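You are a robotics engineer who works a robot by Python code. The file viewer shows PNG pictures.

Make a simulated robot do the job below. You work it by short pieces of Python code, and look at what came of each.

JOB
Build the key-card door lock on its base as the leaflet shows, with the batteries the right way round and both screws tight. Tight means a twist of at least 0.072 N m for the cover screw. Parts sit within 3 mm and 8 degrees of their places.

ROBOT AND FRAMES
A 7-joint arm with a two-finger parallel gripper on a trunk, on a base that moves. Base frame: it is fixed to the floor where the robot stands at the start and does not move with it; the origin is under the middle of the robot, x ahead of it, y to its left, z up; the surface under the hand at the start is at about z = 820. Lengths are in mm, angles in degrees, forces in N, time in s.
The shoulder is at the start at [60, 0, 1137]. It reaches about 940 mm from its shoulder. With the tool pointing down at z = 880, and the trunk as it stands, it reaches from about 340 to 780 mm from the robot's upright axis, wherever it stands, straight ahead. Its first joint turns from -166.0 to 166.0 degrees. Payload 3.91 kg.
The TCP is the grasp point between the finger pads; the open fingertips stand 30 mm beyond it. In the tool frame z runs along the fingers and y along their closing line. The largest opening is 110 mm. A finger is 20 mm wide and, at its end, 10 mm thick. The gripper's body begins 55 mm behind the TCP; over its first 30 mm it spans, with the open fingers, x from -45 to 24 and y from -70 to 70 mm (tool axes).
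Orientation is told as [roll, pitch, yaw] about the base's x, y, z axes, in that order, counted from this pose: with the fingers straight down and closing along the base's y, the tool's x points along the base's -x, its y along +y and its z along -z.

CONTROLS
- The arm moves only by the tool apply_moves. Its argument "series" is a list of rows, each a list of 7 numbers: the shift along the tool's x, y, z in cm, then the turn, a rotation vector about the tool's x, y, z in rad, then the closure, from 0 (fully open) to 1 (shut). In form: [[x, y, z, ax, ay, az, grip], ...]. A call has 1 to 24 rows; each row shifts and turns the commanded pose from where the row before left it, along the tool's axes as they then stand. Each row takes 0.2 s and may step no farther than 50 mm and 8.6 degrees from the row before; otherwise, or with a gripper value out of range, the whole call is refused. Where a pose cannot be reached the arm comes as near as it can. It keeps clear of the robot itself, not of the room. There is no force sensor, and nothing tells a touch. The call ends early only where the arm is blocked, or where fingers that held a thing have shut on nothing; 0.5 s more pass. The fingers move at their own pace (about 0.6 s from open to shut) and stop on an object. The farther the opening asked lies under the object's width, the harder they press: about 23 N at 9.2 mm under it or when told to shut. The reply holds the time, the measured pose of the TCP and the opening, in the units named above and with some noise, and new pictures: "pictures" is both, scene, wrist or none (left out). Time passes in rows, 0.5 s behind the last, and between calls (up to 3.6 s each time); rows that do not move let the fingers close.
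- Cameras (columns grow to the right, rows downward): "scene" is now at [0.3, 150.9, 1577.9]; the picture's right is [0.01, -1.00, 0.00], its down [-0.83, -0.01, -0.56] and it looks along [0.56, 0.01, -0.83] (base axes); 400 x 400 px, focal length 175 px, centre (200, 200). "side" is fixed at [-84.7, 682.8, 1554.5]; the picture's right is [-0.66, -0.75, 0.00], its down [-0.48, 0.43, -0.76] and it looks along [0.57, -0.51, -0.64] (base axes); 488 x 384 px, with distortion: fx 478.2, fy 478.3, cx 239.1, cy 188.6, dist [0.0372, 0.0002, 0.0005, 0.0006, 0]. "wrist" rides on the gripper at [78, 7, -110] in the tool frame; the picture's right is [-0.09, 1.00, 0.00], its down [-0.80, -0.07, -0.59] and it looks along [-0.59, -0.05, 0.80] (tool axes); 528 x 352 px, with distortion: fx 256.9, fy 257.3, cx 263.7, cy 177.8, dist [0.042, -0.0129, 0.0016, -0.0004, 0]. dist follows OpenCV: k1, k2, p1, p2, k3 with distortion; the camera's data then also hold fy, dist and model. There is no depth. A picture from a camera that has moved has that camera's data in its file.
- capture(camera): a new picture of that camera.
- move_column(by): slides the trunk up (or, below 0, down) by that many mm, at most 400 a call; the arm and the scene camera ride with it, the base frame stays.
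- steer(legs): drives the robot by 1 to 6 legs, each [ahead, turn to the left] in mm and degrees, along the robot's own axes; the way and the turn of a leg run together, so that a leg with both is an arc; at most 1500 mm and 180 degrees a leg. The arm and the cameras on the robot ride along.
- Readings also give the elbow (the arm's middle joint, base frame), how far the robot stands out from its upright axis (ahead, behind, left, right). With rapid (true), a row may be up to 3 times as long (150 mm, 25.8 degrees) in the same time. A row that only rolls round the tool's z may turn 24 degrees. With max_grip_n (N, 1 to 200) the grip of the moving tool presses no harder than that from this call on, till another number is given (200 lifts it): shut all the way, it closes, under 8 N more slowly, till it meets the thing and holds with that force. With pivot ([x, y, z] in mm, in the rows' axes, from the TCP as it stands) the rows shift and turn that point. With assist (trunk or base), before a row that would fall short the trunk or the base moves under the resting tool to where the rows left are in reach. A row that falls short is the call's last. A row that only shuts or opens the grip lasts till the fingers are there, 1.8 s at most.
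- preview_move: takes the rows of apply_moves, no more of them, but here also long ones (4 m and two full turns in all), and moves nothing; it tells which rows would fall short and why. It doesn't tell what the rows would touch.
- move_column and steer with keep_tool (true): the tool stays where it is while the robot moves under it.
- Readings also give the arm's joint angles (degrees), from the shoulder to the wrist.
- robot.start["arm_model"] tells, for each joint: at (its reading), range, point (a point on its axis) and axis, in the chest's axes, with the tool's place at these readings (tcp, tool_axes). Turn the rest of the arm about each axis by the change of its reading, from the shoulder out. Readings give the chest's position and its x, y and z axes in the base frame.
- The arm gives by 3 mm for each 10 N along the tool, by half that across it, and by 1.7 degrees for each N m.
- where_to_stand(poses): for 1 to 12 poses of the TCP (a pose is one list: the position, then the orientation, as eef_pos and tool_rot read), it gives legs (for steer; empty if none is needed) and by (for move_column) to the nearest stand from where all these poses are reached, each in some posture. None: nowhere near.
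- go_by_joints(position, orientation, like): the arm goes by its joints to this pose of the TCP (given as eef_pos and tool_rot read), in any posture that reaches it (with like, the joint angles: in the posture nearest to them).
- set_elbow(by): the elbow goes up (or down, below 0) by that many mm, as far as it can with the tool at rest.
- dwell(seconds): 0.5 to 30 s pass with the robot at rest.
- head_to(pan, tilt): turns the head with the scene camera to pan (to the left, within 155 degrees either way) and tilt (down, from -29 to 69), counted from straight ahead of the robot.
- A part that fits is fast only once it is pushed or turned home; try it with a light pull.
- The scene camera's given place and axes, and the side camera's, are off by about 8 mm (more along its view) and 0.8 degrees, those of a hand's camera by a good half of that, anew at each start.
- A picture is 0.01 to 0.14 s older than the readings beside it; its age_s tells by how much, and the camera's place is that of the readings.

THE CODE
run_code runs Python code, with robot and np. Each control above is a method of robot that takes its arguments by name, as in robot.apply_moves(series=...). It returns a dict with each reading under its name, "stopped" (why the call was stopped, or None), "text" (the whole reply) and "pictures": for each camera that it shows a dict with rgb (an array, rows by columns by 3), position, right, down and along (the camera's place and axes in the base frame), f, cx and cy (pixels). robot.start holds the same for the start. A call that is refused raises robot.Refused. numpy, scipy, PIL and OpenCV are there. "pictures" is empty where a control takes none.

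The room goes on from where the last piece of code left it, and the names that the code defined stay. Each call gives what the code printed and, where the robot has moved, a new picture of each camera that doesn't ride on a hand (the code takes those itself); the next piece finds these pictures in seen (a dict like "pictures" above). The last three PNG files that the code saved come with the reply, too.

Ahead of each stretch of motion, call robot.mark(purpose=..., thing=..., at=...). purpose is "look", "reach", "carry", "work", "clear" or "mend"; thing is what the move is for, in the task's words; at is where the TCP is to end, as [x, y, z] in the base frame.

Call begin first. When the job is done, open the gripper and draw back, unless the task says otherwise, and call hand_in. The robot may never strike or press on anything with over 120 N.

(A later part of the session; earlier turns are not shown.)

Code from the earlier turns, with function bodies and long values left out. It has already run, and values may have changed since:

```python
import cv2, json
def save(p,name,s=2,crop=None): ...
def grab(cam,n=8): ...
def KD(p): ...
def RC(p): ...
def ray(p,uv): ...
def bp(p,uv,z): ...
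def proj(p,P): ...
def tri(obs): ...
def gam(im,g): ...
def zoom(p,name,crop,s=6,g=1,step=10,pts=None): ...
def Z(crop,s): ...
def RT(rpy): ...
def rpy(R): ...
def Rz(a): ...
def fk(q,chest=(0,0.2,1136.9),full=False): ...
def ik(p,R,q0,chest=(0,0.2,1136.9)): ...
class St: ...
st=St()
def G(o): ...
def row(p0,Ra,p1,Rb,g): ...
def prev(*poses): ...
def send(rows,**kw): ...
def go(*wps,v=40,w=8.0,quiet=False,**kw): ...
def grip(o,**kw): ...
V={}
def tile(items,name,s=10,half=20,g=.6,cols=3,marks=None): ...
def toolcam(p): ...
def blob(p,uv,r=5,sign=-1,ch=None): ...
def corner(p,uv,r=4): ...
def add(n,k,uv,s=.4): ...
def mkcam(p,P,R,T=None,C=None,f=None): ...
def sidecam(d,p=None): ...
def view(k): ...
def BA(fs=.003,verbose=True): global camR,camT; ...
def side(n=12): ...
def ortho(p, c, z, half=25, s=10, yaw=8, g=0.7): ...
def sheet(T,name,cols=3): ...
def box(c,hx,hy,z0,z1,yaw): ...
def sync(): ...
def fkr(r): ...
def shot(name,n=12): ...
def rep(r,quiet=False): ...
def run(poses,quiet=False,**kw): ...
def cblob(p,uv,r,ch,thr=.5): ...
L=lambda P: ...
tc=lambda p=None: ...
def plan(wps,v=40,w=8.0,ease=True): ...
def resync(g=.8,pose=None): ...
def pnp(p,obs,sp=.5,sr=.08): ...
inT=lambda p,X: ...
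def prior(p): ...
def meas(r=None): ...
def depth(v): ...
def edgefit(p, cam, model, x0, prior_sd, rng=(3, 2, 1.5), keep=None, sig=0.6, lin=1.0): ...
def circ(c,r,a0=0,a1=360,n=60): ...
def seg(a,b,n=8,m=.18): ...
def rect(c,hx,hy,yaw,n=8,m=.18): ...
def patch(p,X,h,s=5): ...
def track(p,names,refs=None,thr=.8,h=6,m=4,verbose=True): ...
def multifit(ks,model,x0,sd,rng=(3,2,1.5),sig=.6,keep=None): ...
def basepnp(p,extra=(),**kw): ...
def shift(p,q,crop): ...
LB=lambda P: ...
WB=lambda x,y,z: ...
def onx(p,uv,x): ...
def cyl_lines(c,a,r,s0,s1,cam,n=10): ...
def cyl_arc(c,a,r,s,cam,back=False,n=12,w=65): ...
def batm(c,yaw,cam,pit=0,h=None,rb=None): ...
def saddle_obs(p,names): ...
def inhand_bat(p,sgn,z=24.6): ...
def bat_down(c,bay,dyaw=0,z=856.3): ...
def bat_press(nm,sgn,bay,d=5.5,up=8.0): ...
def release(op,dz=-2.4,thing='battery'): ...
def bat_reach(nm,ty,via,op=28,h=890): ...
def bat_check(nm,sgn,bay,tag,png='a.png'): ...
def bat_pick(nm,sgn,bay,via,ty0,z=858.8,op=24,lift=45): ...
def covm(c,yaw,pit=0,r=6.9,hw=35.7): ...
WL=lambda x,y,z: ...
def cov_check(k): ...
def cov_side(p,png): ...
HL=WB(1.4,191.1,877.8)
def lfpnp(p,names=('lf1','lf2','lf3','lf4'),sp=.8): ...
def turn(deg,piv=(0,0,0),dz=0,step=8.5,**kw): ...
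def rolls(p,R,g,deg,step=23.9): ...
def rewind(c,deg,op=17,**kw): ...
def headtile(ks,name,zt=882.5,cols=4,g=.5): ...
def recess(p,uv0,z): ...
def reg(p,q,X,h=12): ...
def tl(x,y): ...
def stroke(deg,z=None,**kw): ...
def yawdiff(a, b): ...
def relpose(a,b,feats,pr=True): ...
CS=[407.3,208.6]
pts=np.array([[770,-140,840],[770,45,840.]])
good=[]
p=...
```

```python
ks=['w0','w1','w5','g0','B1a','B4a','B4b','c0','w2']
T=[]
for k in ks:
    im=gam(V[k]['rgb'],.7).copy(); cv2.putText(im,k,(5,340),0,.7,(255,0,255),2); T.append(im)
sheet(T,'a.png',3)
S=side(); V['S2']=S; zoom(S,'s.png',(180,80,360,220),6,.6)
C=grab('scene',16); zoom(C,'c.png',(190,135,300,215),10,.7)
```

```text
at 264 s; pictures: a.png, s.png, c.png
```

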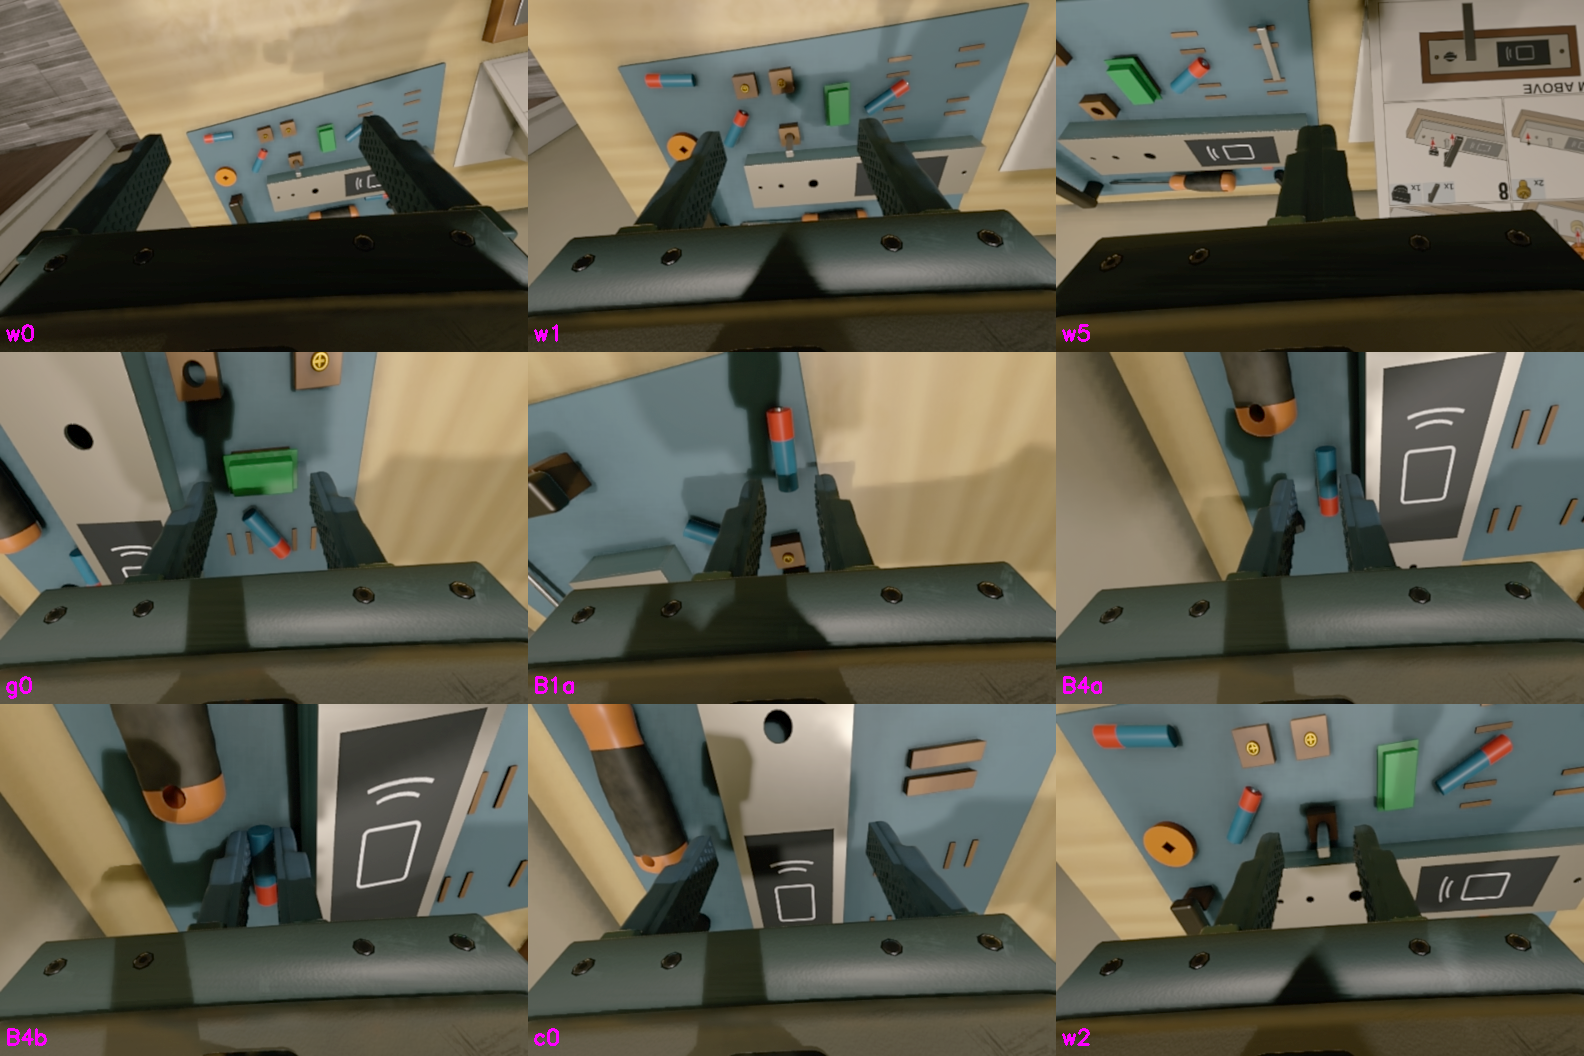

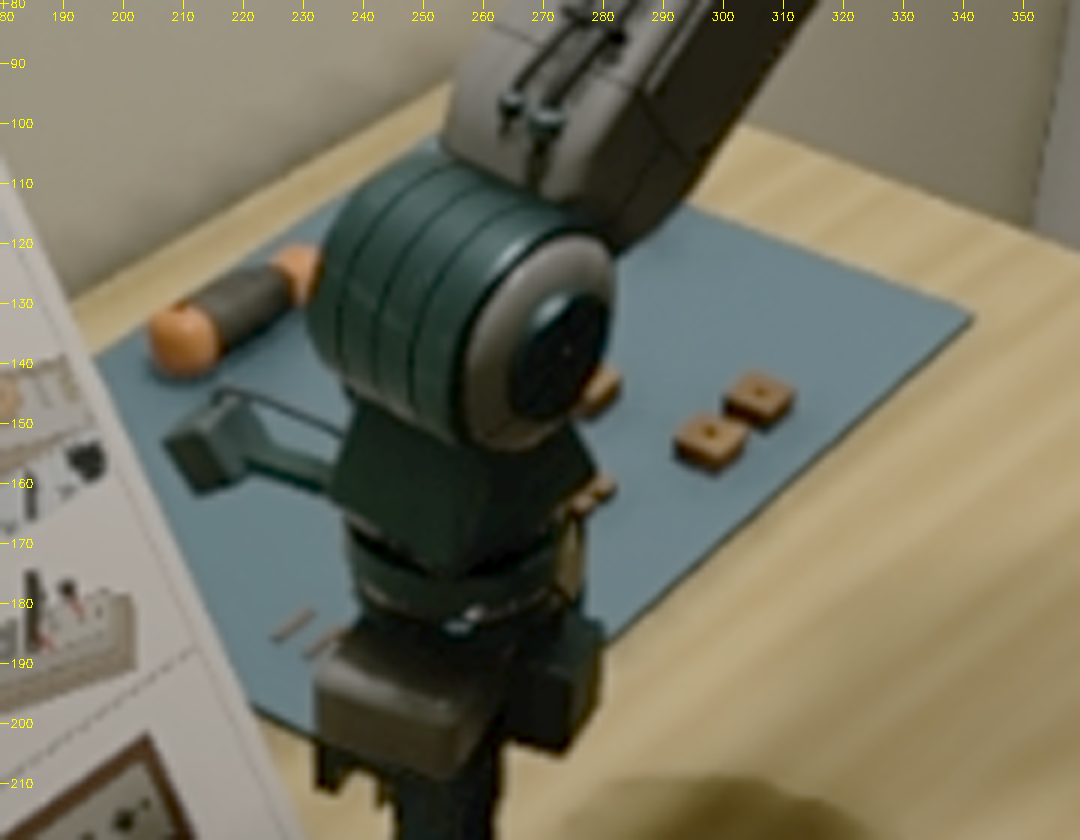

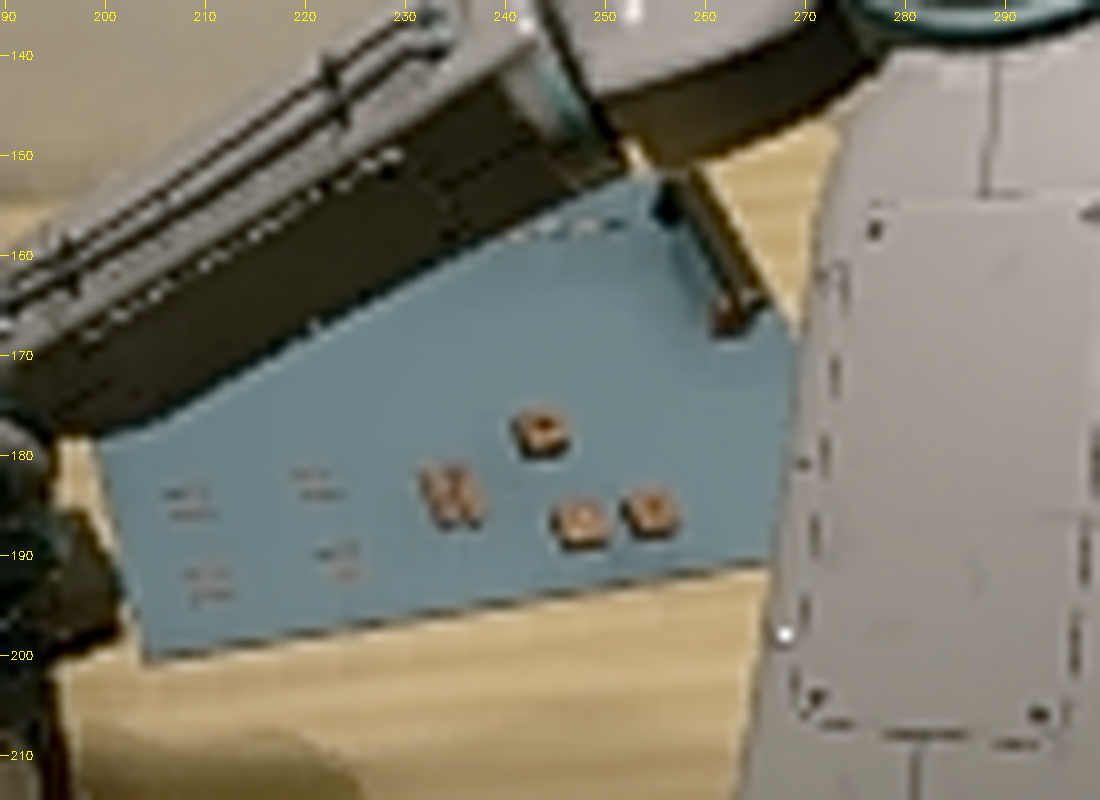

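```python
for i,z in [(3,908.0),(4,907.8)]:
    stroke(310,max_grip_n=14); shot(f'v{i}c')
    rewind(CS+[z],310,op=20); shot(f'v{i}')
headtile(['v2','v3','v4','v4c','s15','s18','s20','s22'],'h.png',g=.8,cols=4)
save(gam(V['v4']['rgb'],.6),'u.png',4,(130,0,400,200))
```

```text
t 267.6 cmd [407.3 208.6 908.5] [   0.    0. -107.] | eef err [ 0.5 -0.6  0.7] fk err [ 0.83 -0.26  0.05] rot err [-0.13 -0.02 -0.18] | open 8.1 q [-25.8, 34.9, 6.2, 124.8, -10.4, 20.7, 147.8] chest [0.7, -0.7, 1137.5]
t 271.2 cmd [407.3 208.6 908. ] [   0.    0. -157.] | eef err [1.6 0.2 2.7] fk err [ 1.44 -0.57  1.3 ] rot err [-0.04 -0.51 -0.  ] | open 20.1 q [18.6, 58.4, 63.1, 124.9, -75.2, 52.1, -109.3] chest [0.5, -0.9, 1137.3]
t 275.1 cmd [407.3 208.6 908. ] [   0.    0. -107.] | eef err [1.4 0.1 0.4] fk err [0.39 1.14 0.09] rot err [-0.29 -0.   -0.41] | open 8.3 q [-24.8, 35.0, 7.4, 124.6, -12.4, 21.2, 149.8] chest [-0.2, 0.7, 1136.7]
t 279.2 cmd [407.3 208.6 907.8] [   0.    0. -157.] | eef err [ 0.  -0.7  0.3] fk err [ 1.26 -1.02  0.55] rot err [-0.14 -0.28 -0.14] | open 20.1 q [19.0, 59.3, 63.6, 124.9, -75.8, 52.9, -109.1] chest [0.8, -0.5, 1138.2]
at 279 s; pictures: scene, side, h.png, u.png
```

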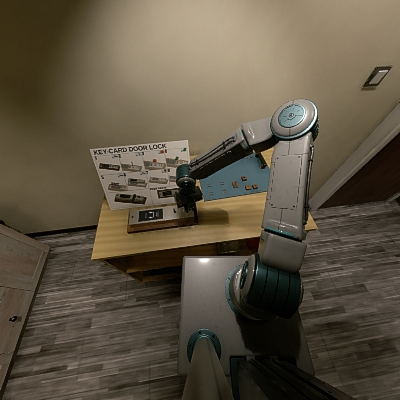

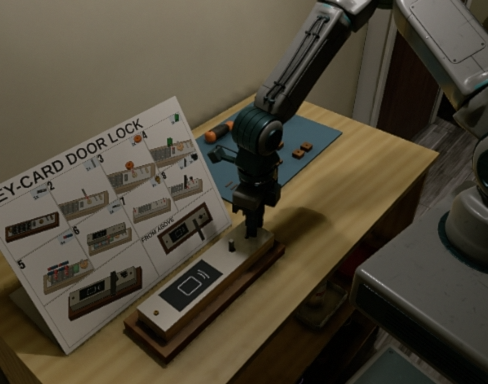

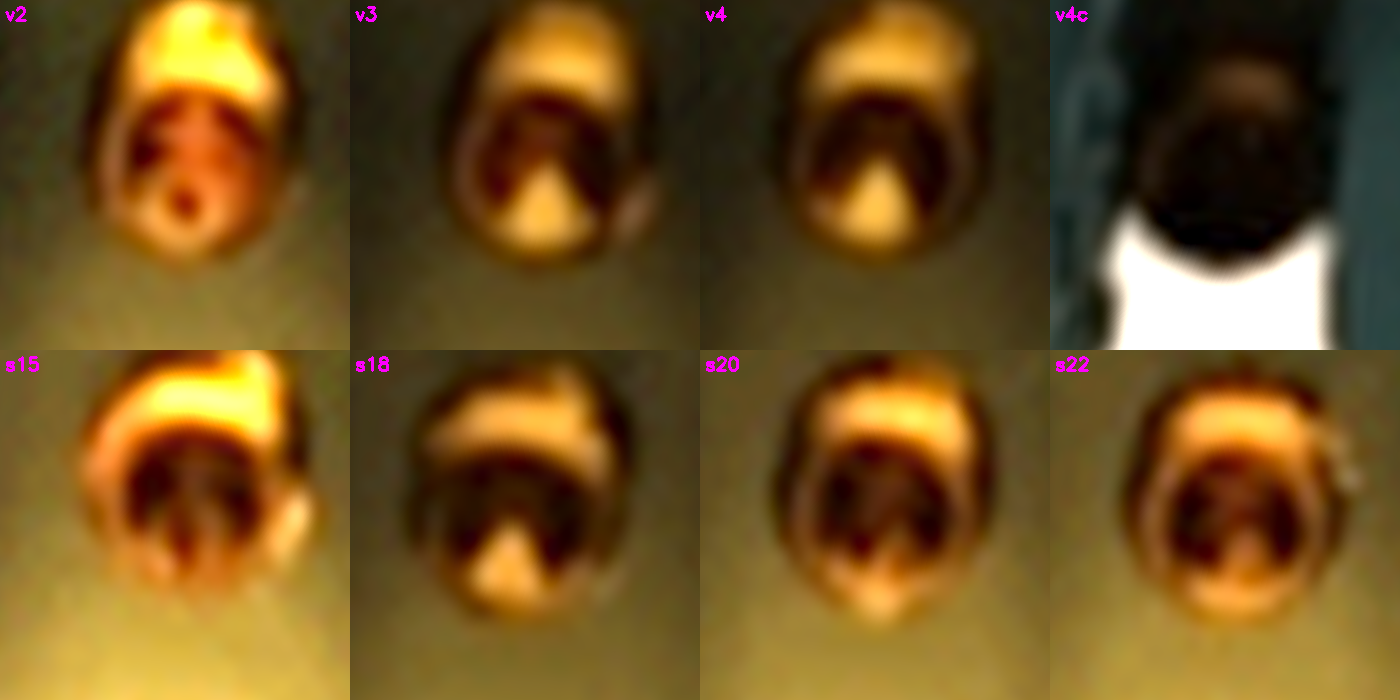

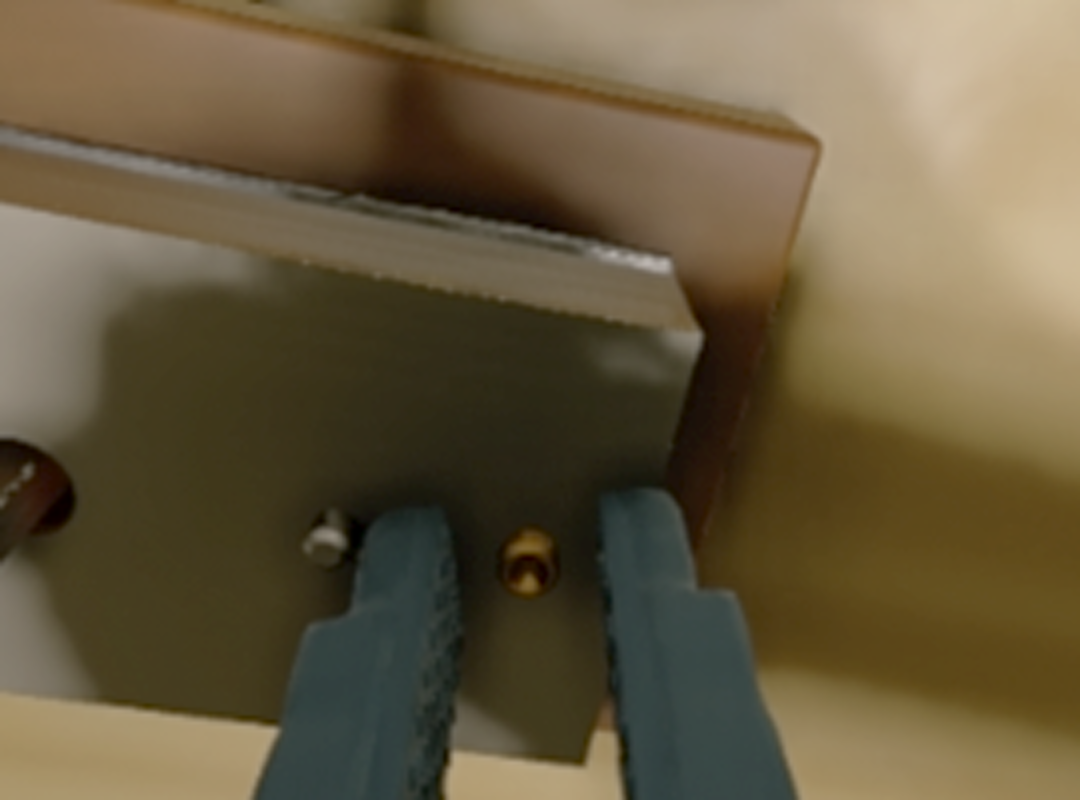

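```python
f2=[((334,37),7,839),((305,83),7,877.8),((276,189),6,877.8),((212,134),7,881),((146,120),9,877.8),((297,66),6,845)]
a=V['u8']; zoom(a,'a.png',(0,0,528,250),3,.6,20,pts=[f[0] for f in f2])
def headc(p,c0,show=None):
    # centre of the dark top disc of the head : upper (near) edge and far edge along the image column
    g=cv2.cvtColor(p['rgb'],cv2.COLOR_RGB2GRAY).astype(np.float32); r=p['rgb'].astype(np.float32)
    vs=np.arange(c0[1]-10,c0[1]+10,.1).astype(np.float32); us=np.full_like(vs,c0[0])
    pr=np.mean([cv2.remap(g,(us+d)[None],vs[None],cv2.INTER_CUBIC)[0] for d in(-1,0,1)],0); d=np.gradient(np.convolve(pr,np.ones(7)/7,'same')); m=(vs>c0[1]-7)&(vs<c0[1]-1)
    return vs[m][d[m].argmin()]
X0=None
for k in ['u8','v0','v1','v2','v3','v4']:
    d,c=relpose(a,V[k],f2,False); v=headc(V[k],(261.7,142.7))
    if X0 is None: X0=bp(a,(261.7,v),885.5)
    zs=np.arange(878,890,.02); vv=proj(c,np.c_[zs*0+X0[0],zs*0+X0[1],zs])[:,1]; print(k,d,v,'top z',zs[np.abs(vv-v).argmin()].round(2))
```

```text
u8 [0. 0. 0. 0. 0. 0.] 139.0 top z 885.5
v0 [0.07 0.09 0.06 0.03 0.08 0.05] 139.0 top z 885.42
v1 [-0.55  0.19 -0.13  0.13  0.08  0.06] 137.9 top z 884.98
v2 [-0.34  0.22 -0.48  0.15  0.01 -0.19] 137.5 top z 883.74
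v3 [-0.09  0.52 -0.85  0.16 -0.   -0.25] 137.8 top z 883.08
v4 [-0.09  0.05 -1.68 -0.12  0.22 -0.15] 137.8 top z 882.74
at 279 s; pictures: a.png
```

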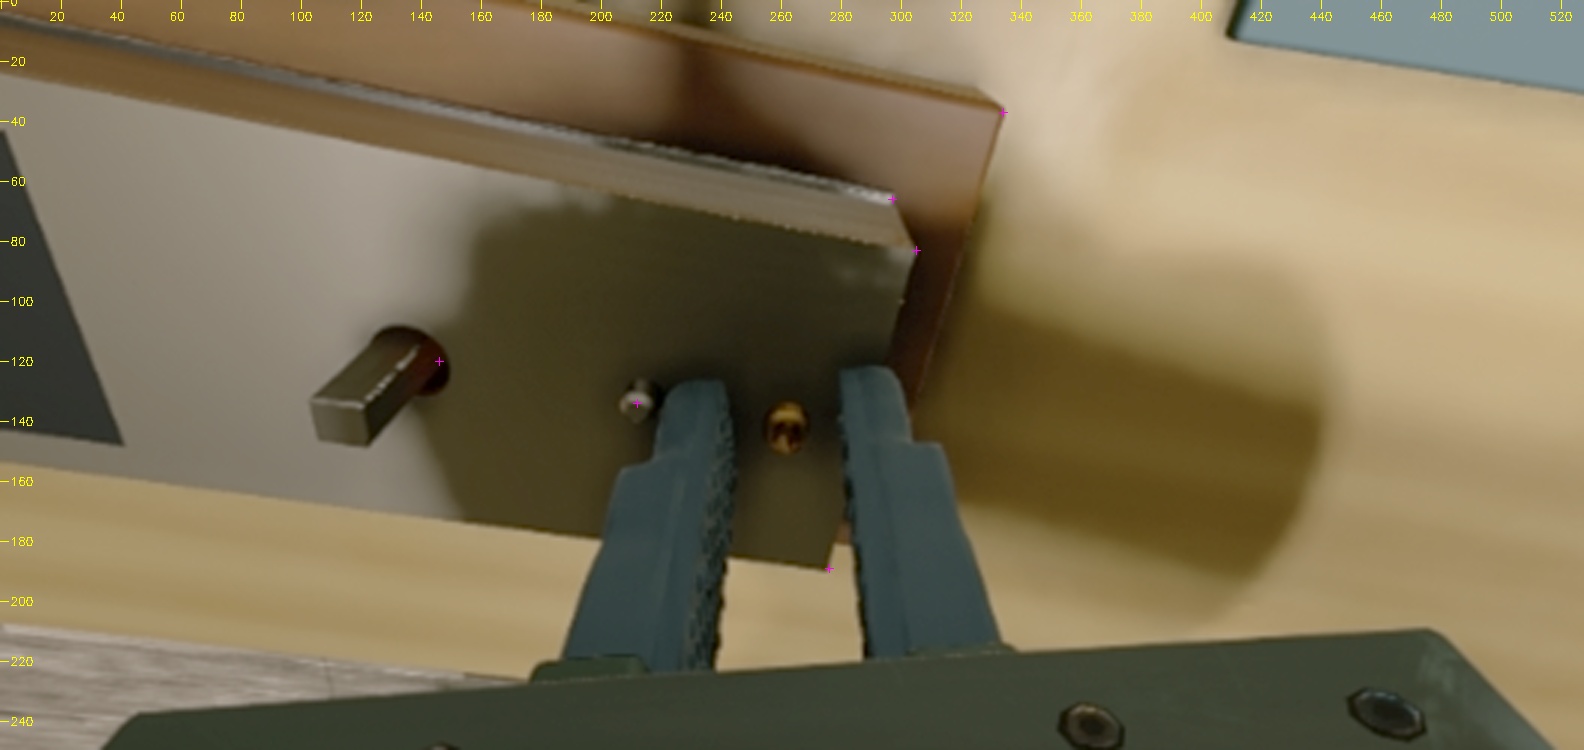

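```python
q=st.p.copy(); q[2]=907.9
run([(q,st.R,1.)]+rolls(q,st.R,1.,180,15),max_grip_n=200); shot('v5c',24)
grip(20); shot('v5',24)
headtile(['v4','v5c','v5'],'h.png',g=.8,cols=3)
zoom(V['v5'],'a.png',(0,0,528,250),3,.6,20)
```

```text
t 282.5 cmd [407.3 208.6 907.9] [ 0.  0. 23.] | eef err [ 0.2 -0.8  0.1] fk err [0.39 1.12 0.8 ] rot err [-0.03 -0.13 -0.04] | open 8.1 q [0.3, 41.5, 37.6, 124.8, -52.4, 30.9, 54.8] chest [0.2, 0.5, 1137.4]
t 283.0 cmd [407.3 208.6 907.9] [ 0.  0. 23.] | eef err [ 0.1 -0.5  0.1] fk err [0.28 0.93 0.78] rot err [-0.12 -0.14 -0.13] | open 20.3 q [0.3, 41.5, 37.6, 124.8, -52.4, 31.0, 54.9] chest [0.2, 0.6, 1137.4]
at 283 s; pictures: scene, side, h.png, a.png
```

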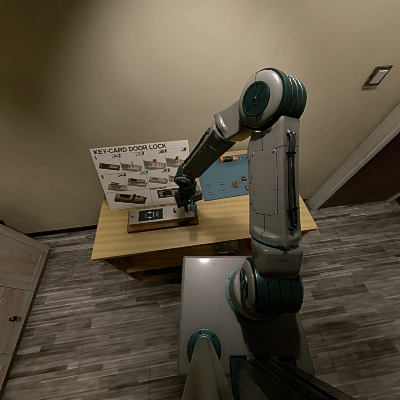

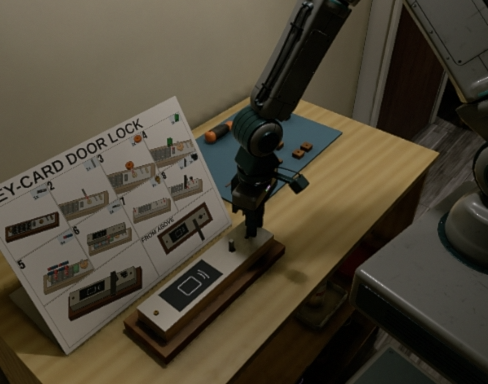

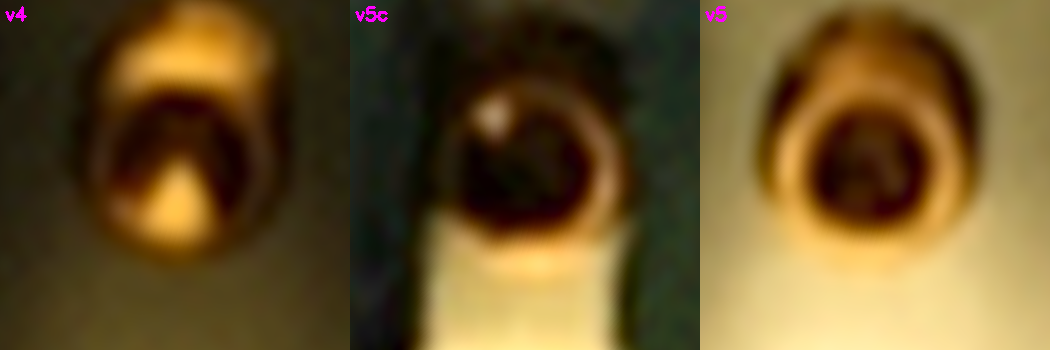

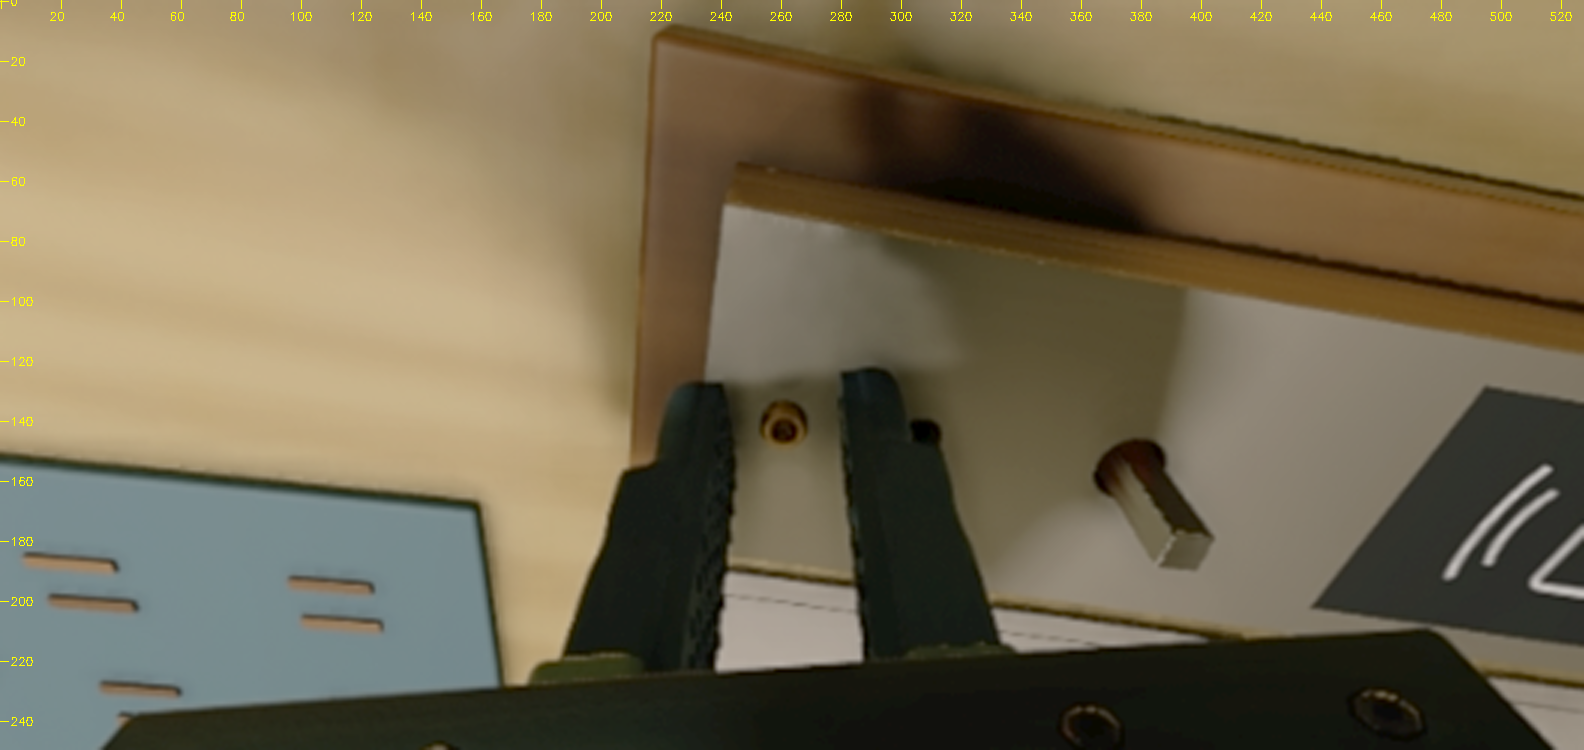

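```python
f5=[((219,12),8,839),((243,64),9,868),((158,168),9,826.5),((110,199),19,829),((30,192),20,829),((378,156),14,877.8),((394,183),12,902.5),((497,132),9,877.8),((440,200),9,877.8),((500,175),22,877.8),((46,228),10,829)]
d,c=relpose(V['v5c'],V['v5'],f5)
print('rot z',d[5],'torque',d[5]/1.7)
zoom(V['s17'],'a.png',(0,0,528,250),3,.6,20)
S=side(); V['S3']=S; zoom(S,'s.png',(180,80,360,220),6,.6)
C=grab('scene',16); V_C=C; zoom(C,'c.png',(190,135,300,215),10,.7)
```

```text
d [ 0.    0.43  0.04 -0.18  0.04 -0.14] in tool [-0.17  0.4  -0.04]
[[-0.51  0.12 -0.08 -0.08]
 [-0.81 -0.17  0.07  0.01]
 [ 0.15  0.11 -0.05 -0.03]
 [ 0.28  0.05  0.05  0.01]
 [ 0.72  0.08  0.02 -0.01]
 [-0.28 -0.24  0.    0.03]
 [-0.4  -0.19  0.01 -0.04]
 [ 0.27 -0.42 -0.05  0.02]
 [ 0.19 -0.06  0.05  0.01]
 [ 0.51 -0.23 -0.02  0.05]
 [ 0.7  -0.04  0.02  0.06]]
rot z -0.14258226106329647 torque -0.08387191827252734
at 283 s; pictures: a.png, s.png, c.png
```

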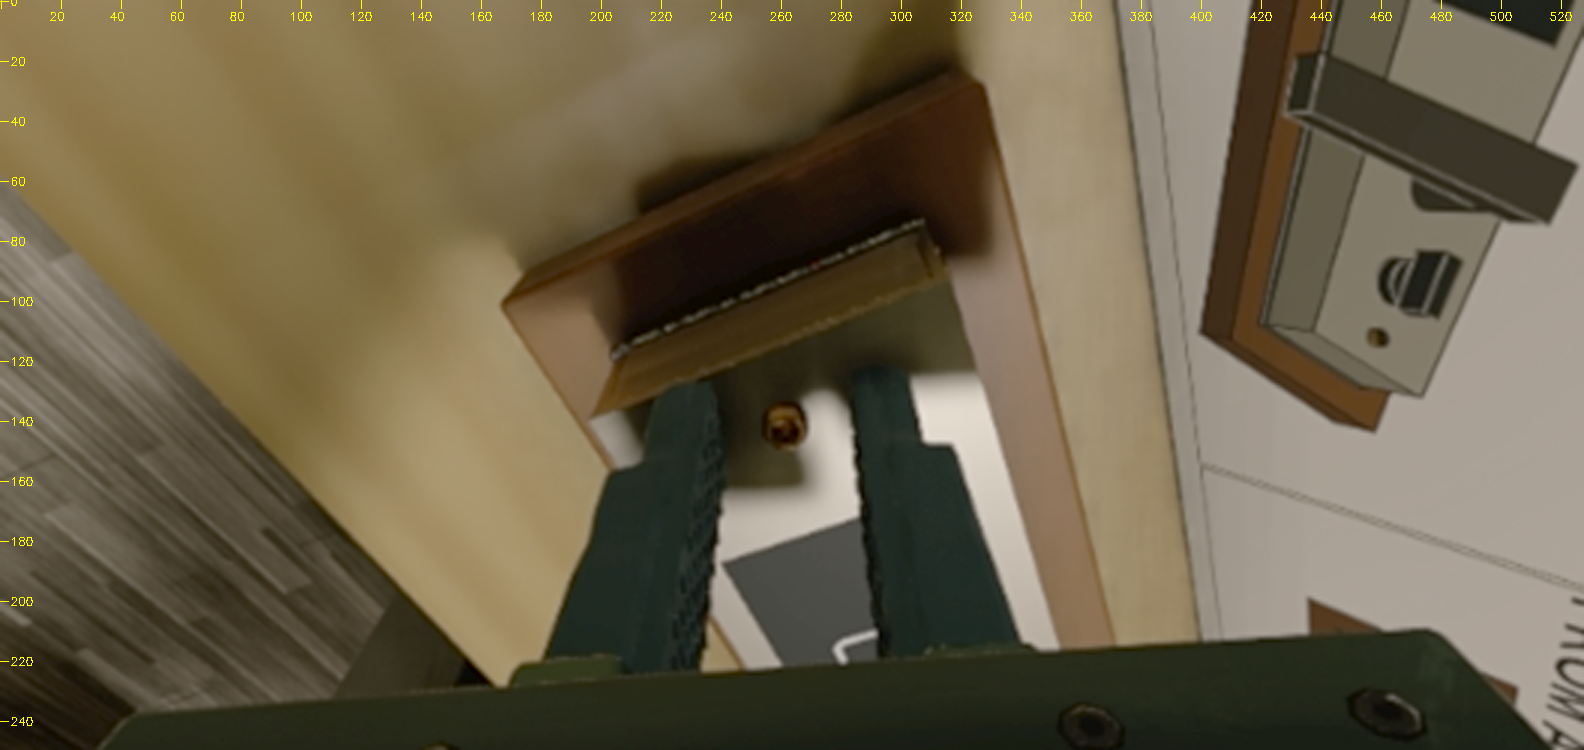

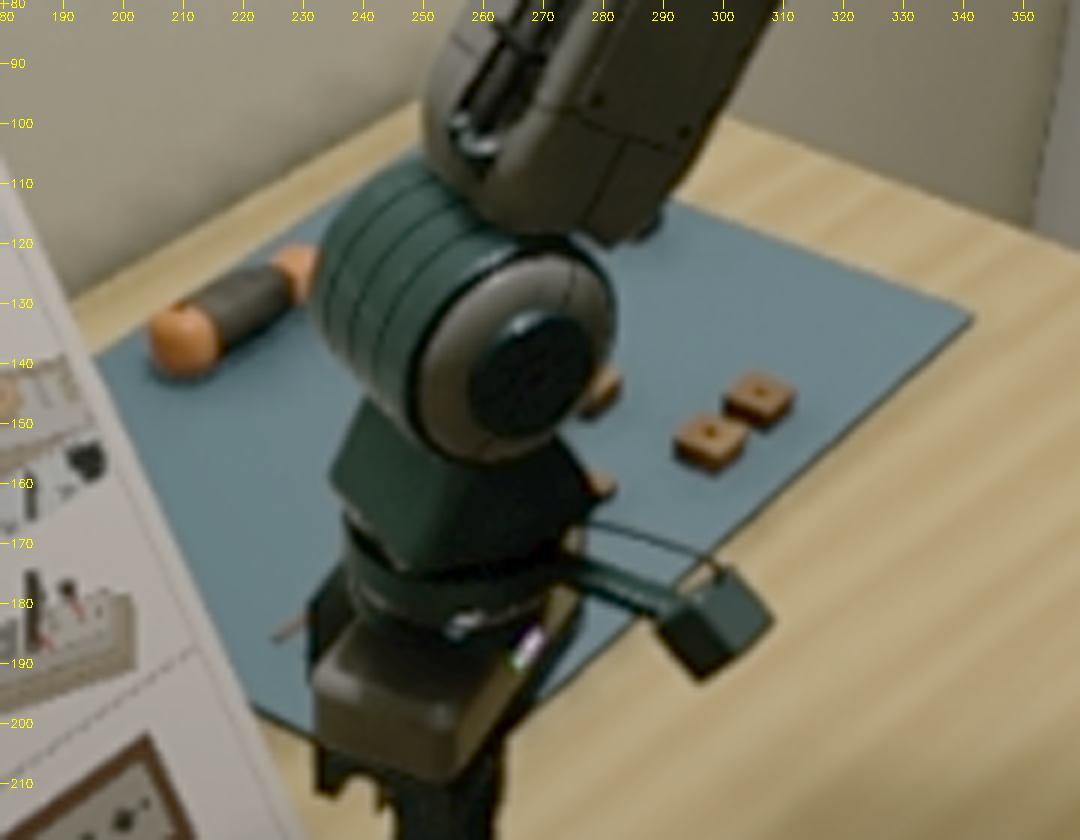

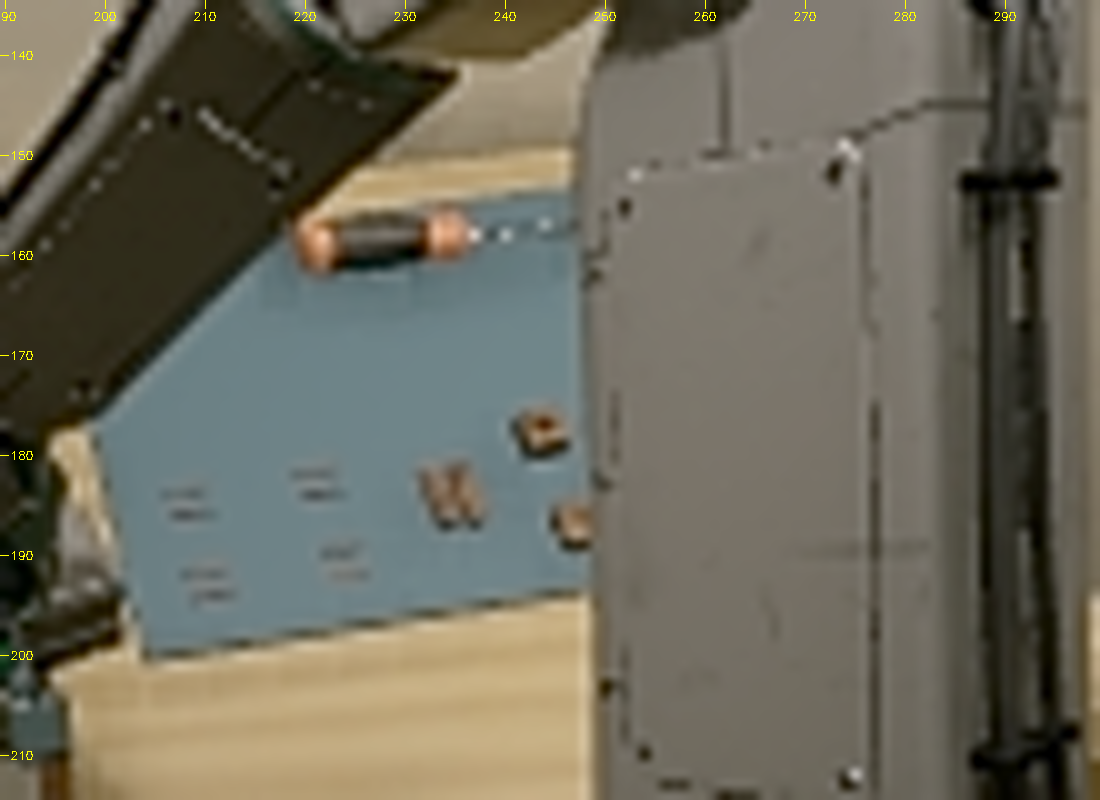

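```python
f17=[((322,28),9,835),((171,98),9,835),((243,187),7,877.8),((435,25),12,870),((460,112),8,880),((402,108),8,845),((440,203),8,875),((400,156),6,840),((297,215),6,877.8),((476,95),14,890),((200,134),6,877.8)]
print('left, 5th stroke', relpose(V['s16'],V['s17'],f17,False)[0])
c=(770,-45)
T=[ortho(V[k],c,841,(35,130),6,8,.7) for k in ['w5','B4a','c0','c1','B1a']]
sheet(T[:3],'a.png',1); sheet(T[3:]+[ortho(view('S'),c,841,(35,130),6,8,.7)],'b.png',1)
print(list(V.keys()))
```

```text
left, 5th stroke [-0.31 -0.15 -0.22 -0.03 -0.25  0.54]
['w0', 'w1', 'w2', 'w3', 'w4', 'w5', 'w6', 'w7', 'w8', 'b0', 'b1', 'b2', 'b3', 'b4', 'b5', 'b6', 'b7', 'b8', 'd0', 'd1', 'd2', 'd3', 'd4', 'd5', 'd6', 'd7', 'd8', 'g0', 'g1', 'g2', 'g3', 'g4', 'g5', 'g6', 'g7', 'g8', 'B1a', 'B1b', 'B1c', 'B1d', 'B1e', 'B1f', 'B1g', 'B3a', 'B3b', 'B3c', 'B3d', 'B3e', 'B3f', 'B3g', 'B2a', 'B2b', 'B2c', 'B2d', 'B2e', 'B2f', 'B2g', 'B4a', 'B4a2', 'B4b', 'B4c', 'B4d', 'B4e', 'B4f', 'B4g', 'c0', 'c1', 'c2', 'c3', 'c4', 'c5', 'c6', 'c7', 'c8', 'c9', 'c10', 's0', 's1', 's2', 's3', 's4', 's5', 's6', 's7', 's8', 's9', 's10', 's11', 's12', 's13', 's14', 's15', 's16', 's17', 's18', 's19', 's20', 's21', 's22', 's23', 's24', 't0', 't1', 't2', 't3', 't4', 'u1', 'u2', 'u3', 'u4', 'u5', 'u6', 'u7', 'u8', 'v0c', 'v0', 'v1c', 'v1', 'v2c', 'v2', 'S2', 'v3c', 'v3', 'v4c', 'v4', 'v5c', 'v5', 'S3']
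at 283 s; pictures: a.png, b.png
```

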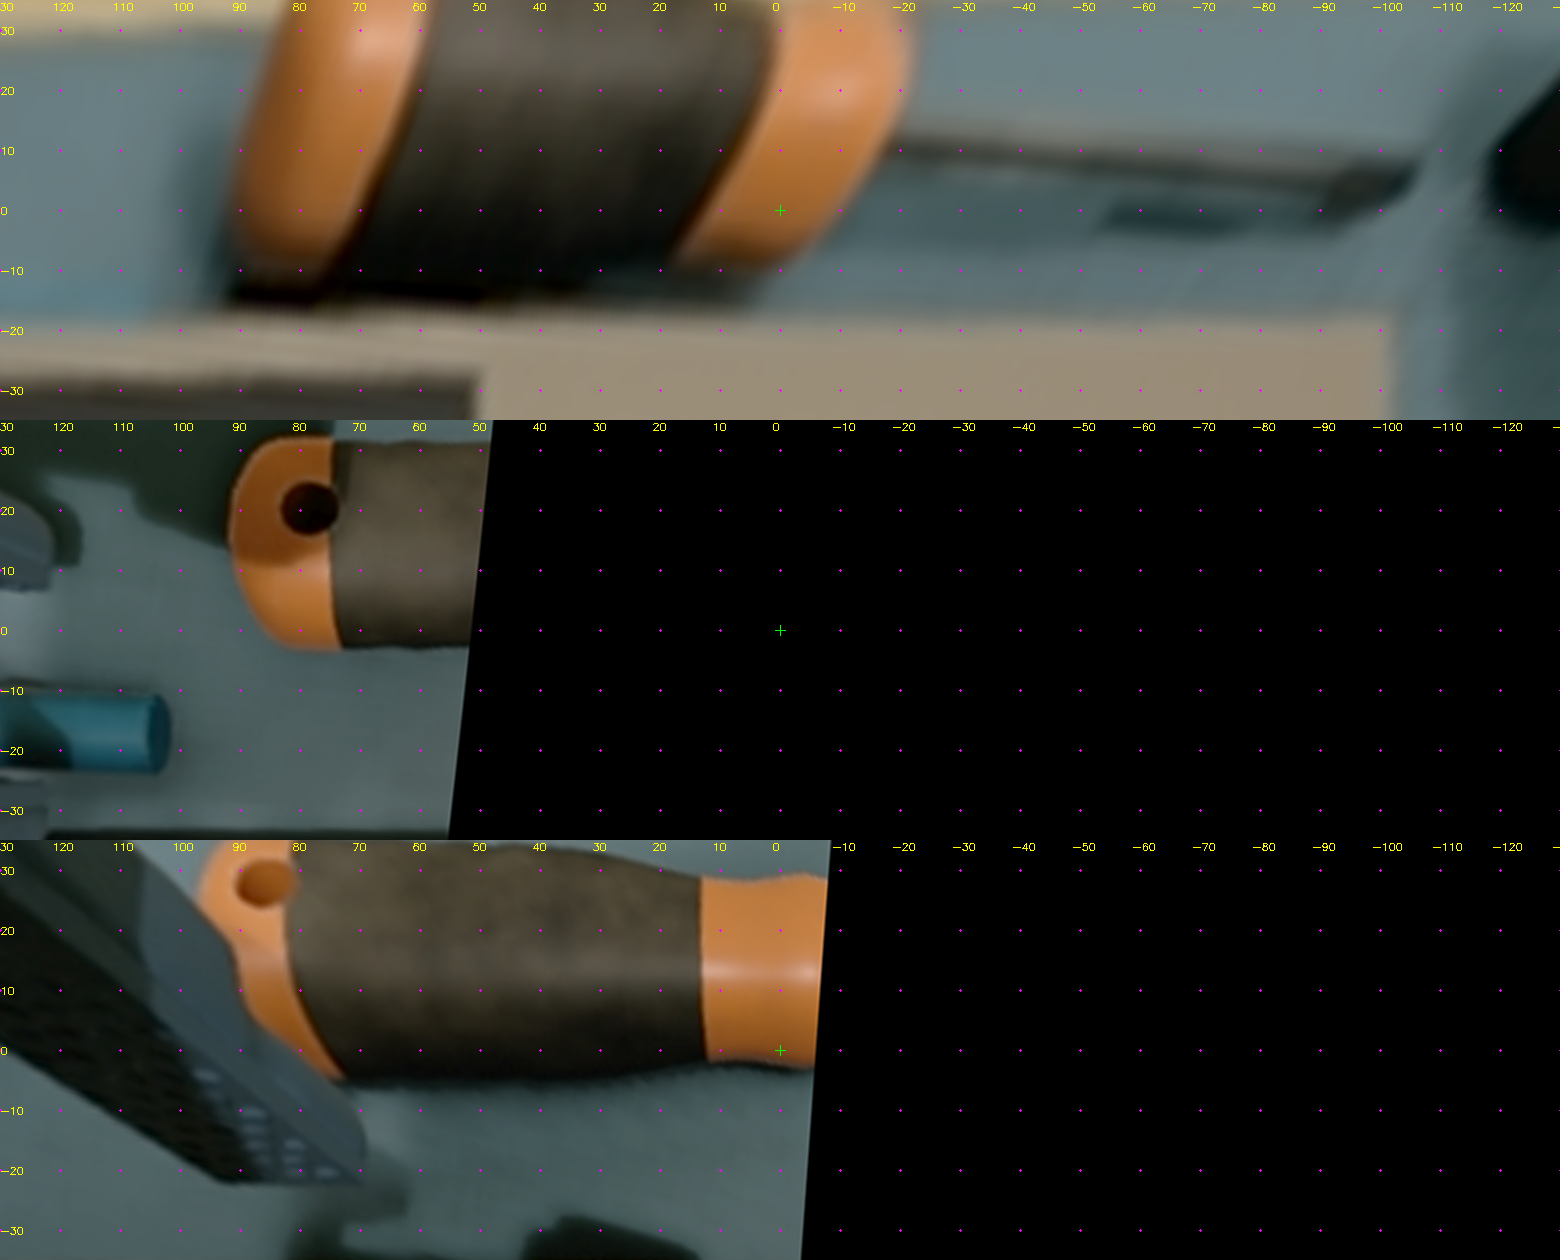

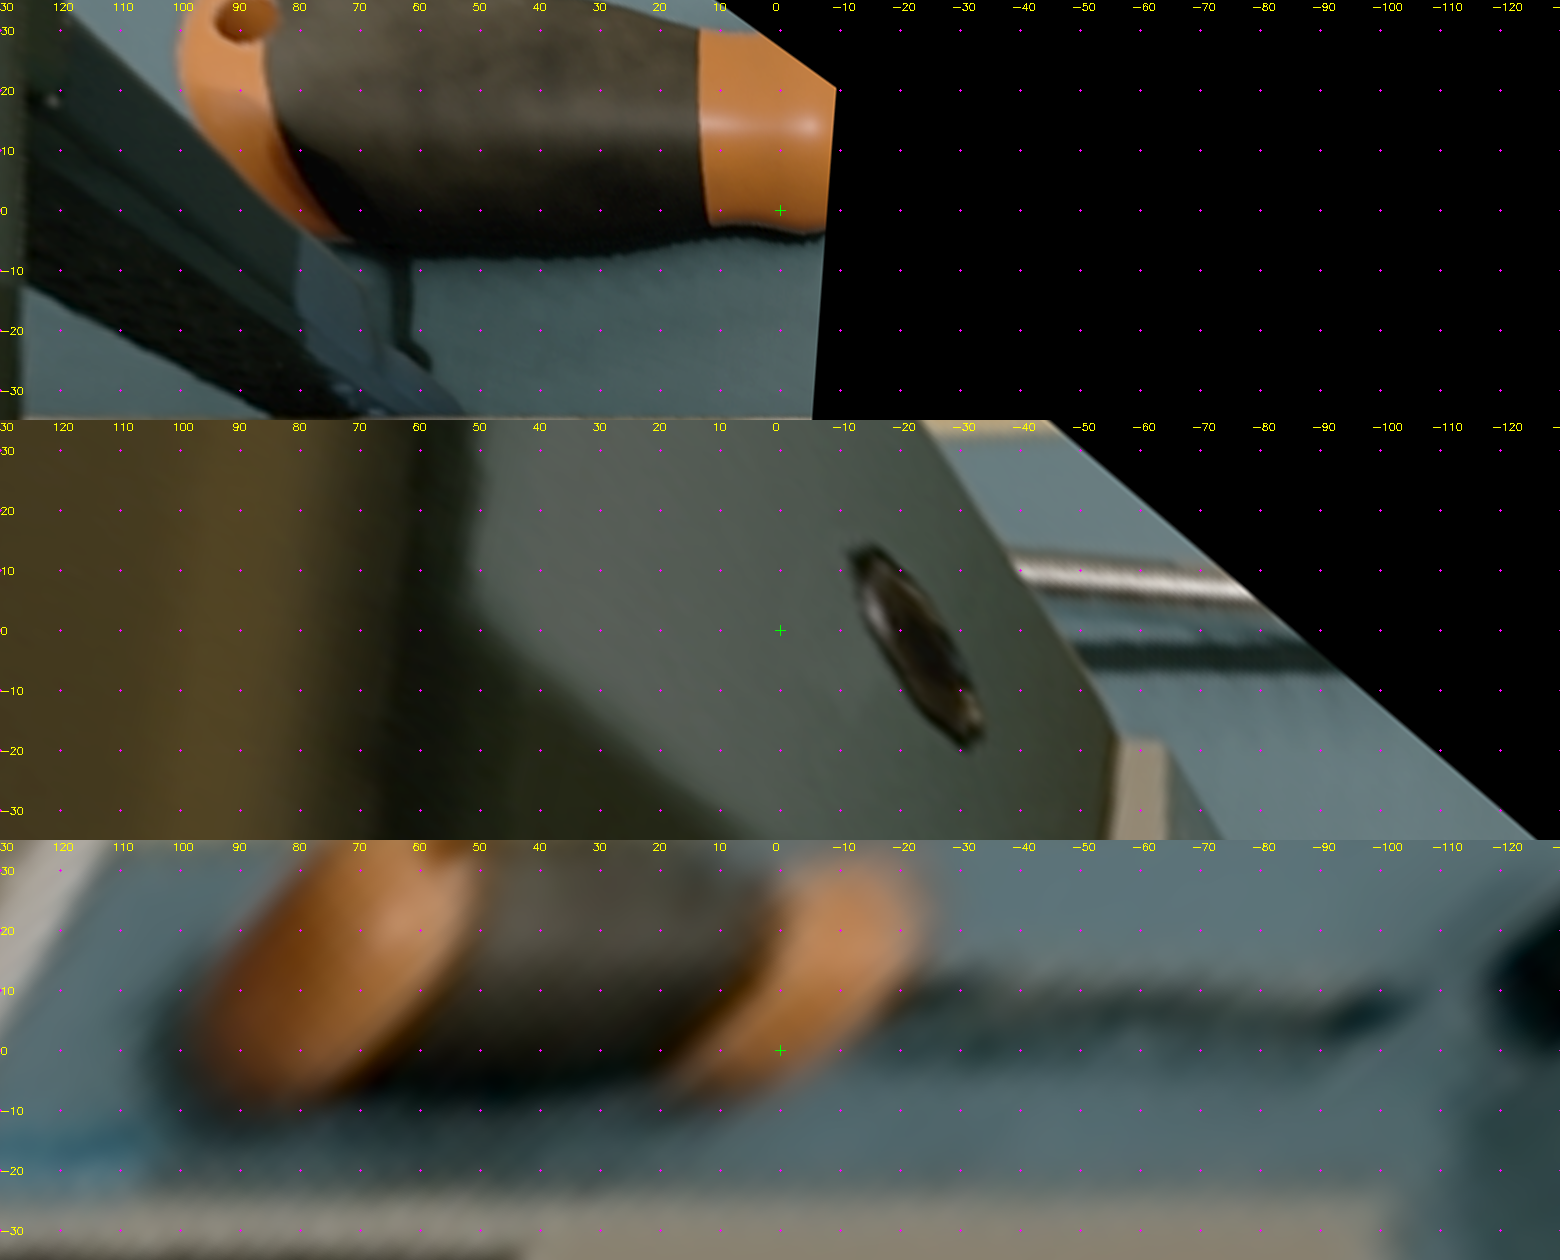

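```python
def OW(x,y,z=841,c=(770,-45)): return np.array([c[0],c[1],z])+Rz(8)@np.array([x,y,0.])
for k in ['w5','B1a','B4a','c0','c1','b1','g0']: print(k,L(V[k]['position'])-L(OW(0,0)))
print('S',L(view('S')['position'])-L(OW(0,0)))
tipo=[(V['w5'],proj(V['w5'],OW(6.5,-106))),(view('S'),proj(view('S'),OW(7,-105)))]
print(tri(tipo))
hole=[(V['B4a'],proj(V['B4a'],OW(20.3,78.4))),(V['c0'],proj(V['c0'],OW(27.8,85.6))),(V['c1'],proj(V['c1'],OW(31.8,89)))]
X,r=tri(hole); print('hole',L(X)-L(OW(0,0,0)),r)
tile([(V['w5'],tipo[0][1]+[8,0]),(V['b1'],proj(V['b1'],OW(6.5,-100))),(view('S'),tipo[1][1]),(V['B1a'],(18,226)),(V['v5'],(261,141)),(V['s24'],proj(V['s24'],np.r_[HL[:2],882]))],'a.png',s=12,half=18,g=.6)
cand=[]
for k,p in V.items():
    X=OW(10,-100,835); uv=proj(p,X); d=(X-p['position'])@p['along']
    if d>0 and 0<uv[0]<528 and 0<uv[1]<240-uv[0]*.066: cand.append((k,uv.round(),round(d)))
print(cand)
print(robot.start['arm_model'])
```

```text
w5 [-341.58  224.11  237.53]
B1a [-231.6  -195.85  150.81]
B4a [-20.16  47.69 162.16]
c0 [-84.43  -6.87 161.5 ]
c1 [-83.83  -7.3  126.61]
b1 [-472.81  379.73   92.89]
g0 [-176.42  -32.12  159.94]
S [-744.81  844.54  716.66]
(array([ 795.14, -151.63,  838.32]), [array([ 0.2, -0.1]), array([ 0.1, -0.1])])
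hole [ 15.61  75.3  858.81] [array([0.6, 0.5]), array([-0.3, -0.1]), array([-0.3, -0.2])]
[('w0', array([269., 222.]), 573), ('w1', array([220., 222.]), 417), ('w5', array([ 61., 181.]), 424), ('b1', array([ 24., 146.]), 507), ('b2', array([ 24., 153.]), 506), ('b3', array([ 25., 156.]), 506), ('b4', array([ 25., 156.]), 506), ('b5', array([ 24., 148.]), 507), ('b6', array([ 24., 155.]), 506), ('b7', array([ 24., 156.]), 506), ('b8', array([ 32., 144.]), 524), ('S2', array([252., 113.]), 1391), ('S3', array([252., 113.]), 1391)]
{'at': [15.14, 8.73, -3.44, 116.24, 0.64, 55.05, -18.9], 'range': [[-164.0, 164.0], [-84.0, 118.0], [-147.0, 147.0], [2.0, 147.0], [-164.0, 164.0], [-115.0, 115.0], [-172.0, 172.0]], 'point': [[60.0, 0.0, -159.9], [60.0, 0.0, 0.1], [76.7, -4.6, 112.7], [151.0, -27.0, 369.9], [258.5, -63.4, 336.8], [443.0, -126.6, 200.4], [443.0, -126.6, 130.4]], 'axis': [[0.0, 0.0, -1.0], [0.2612, 0.9653, 0.0], [0.1464, -0.0397, 0.9884], [0.318, 0.9481, -0.0091], [0.7754, -0.2656, -0.5729], [0.324, 0.9461, 0.0], [0.0, 0.0001, -1.0]], 'slides': [False, False, False, False, False, False, False], 'tcp': [443.0, -126.6, -4.6], 'tool_axes': [[-1.0, 0.0001, 0.0], [0.0001, 1.0, 0.0001], [0.0, 0.0001, -1.0]]}
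at 283 s; pictures: a.png
```

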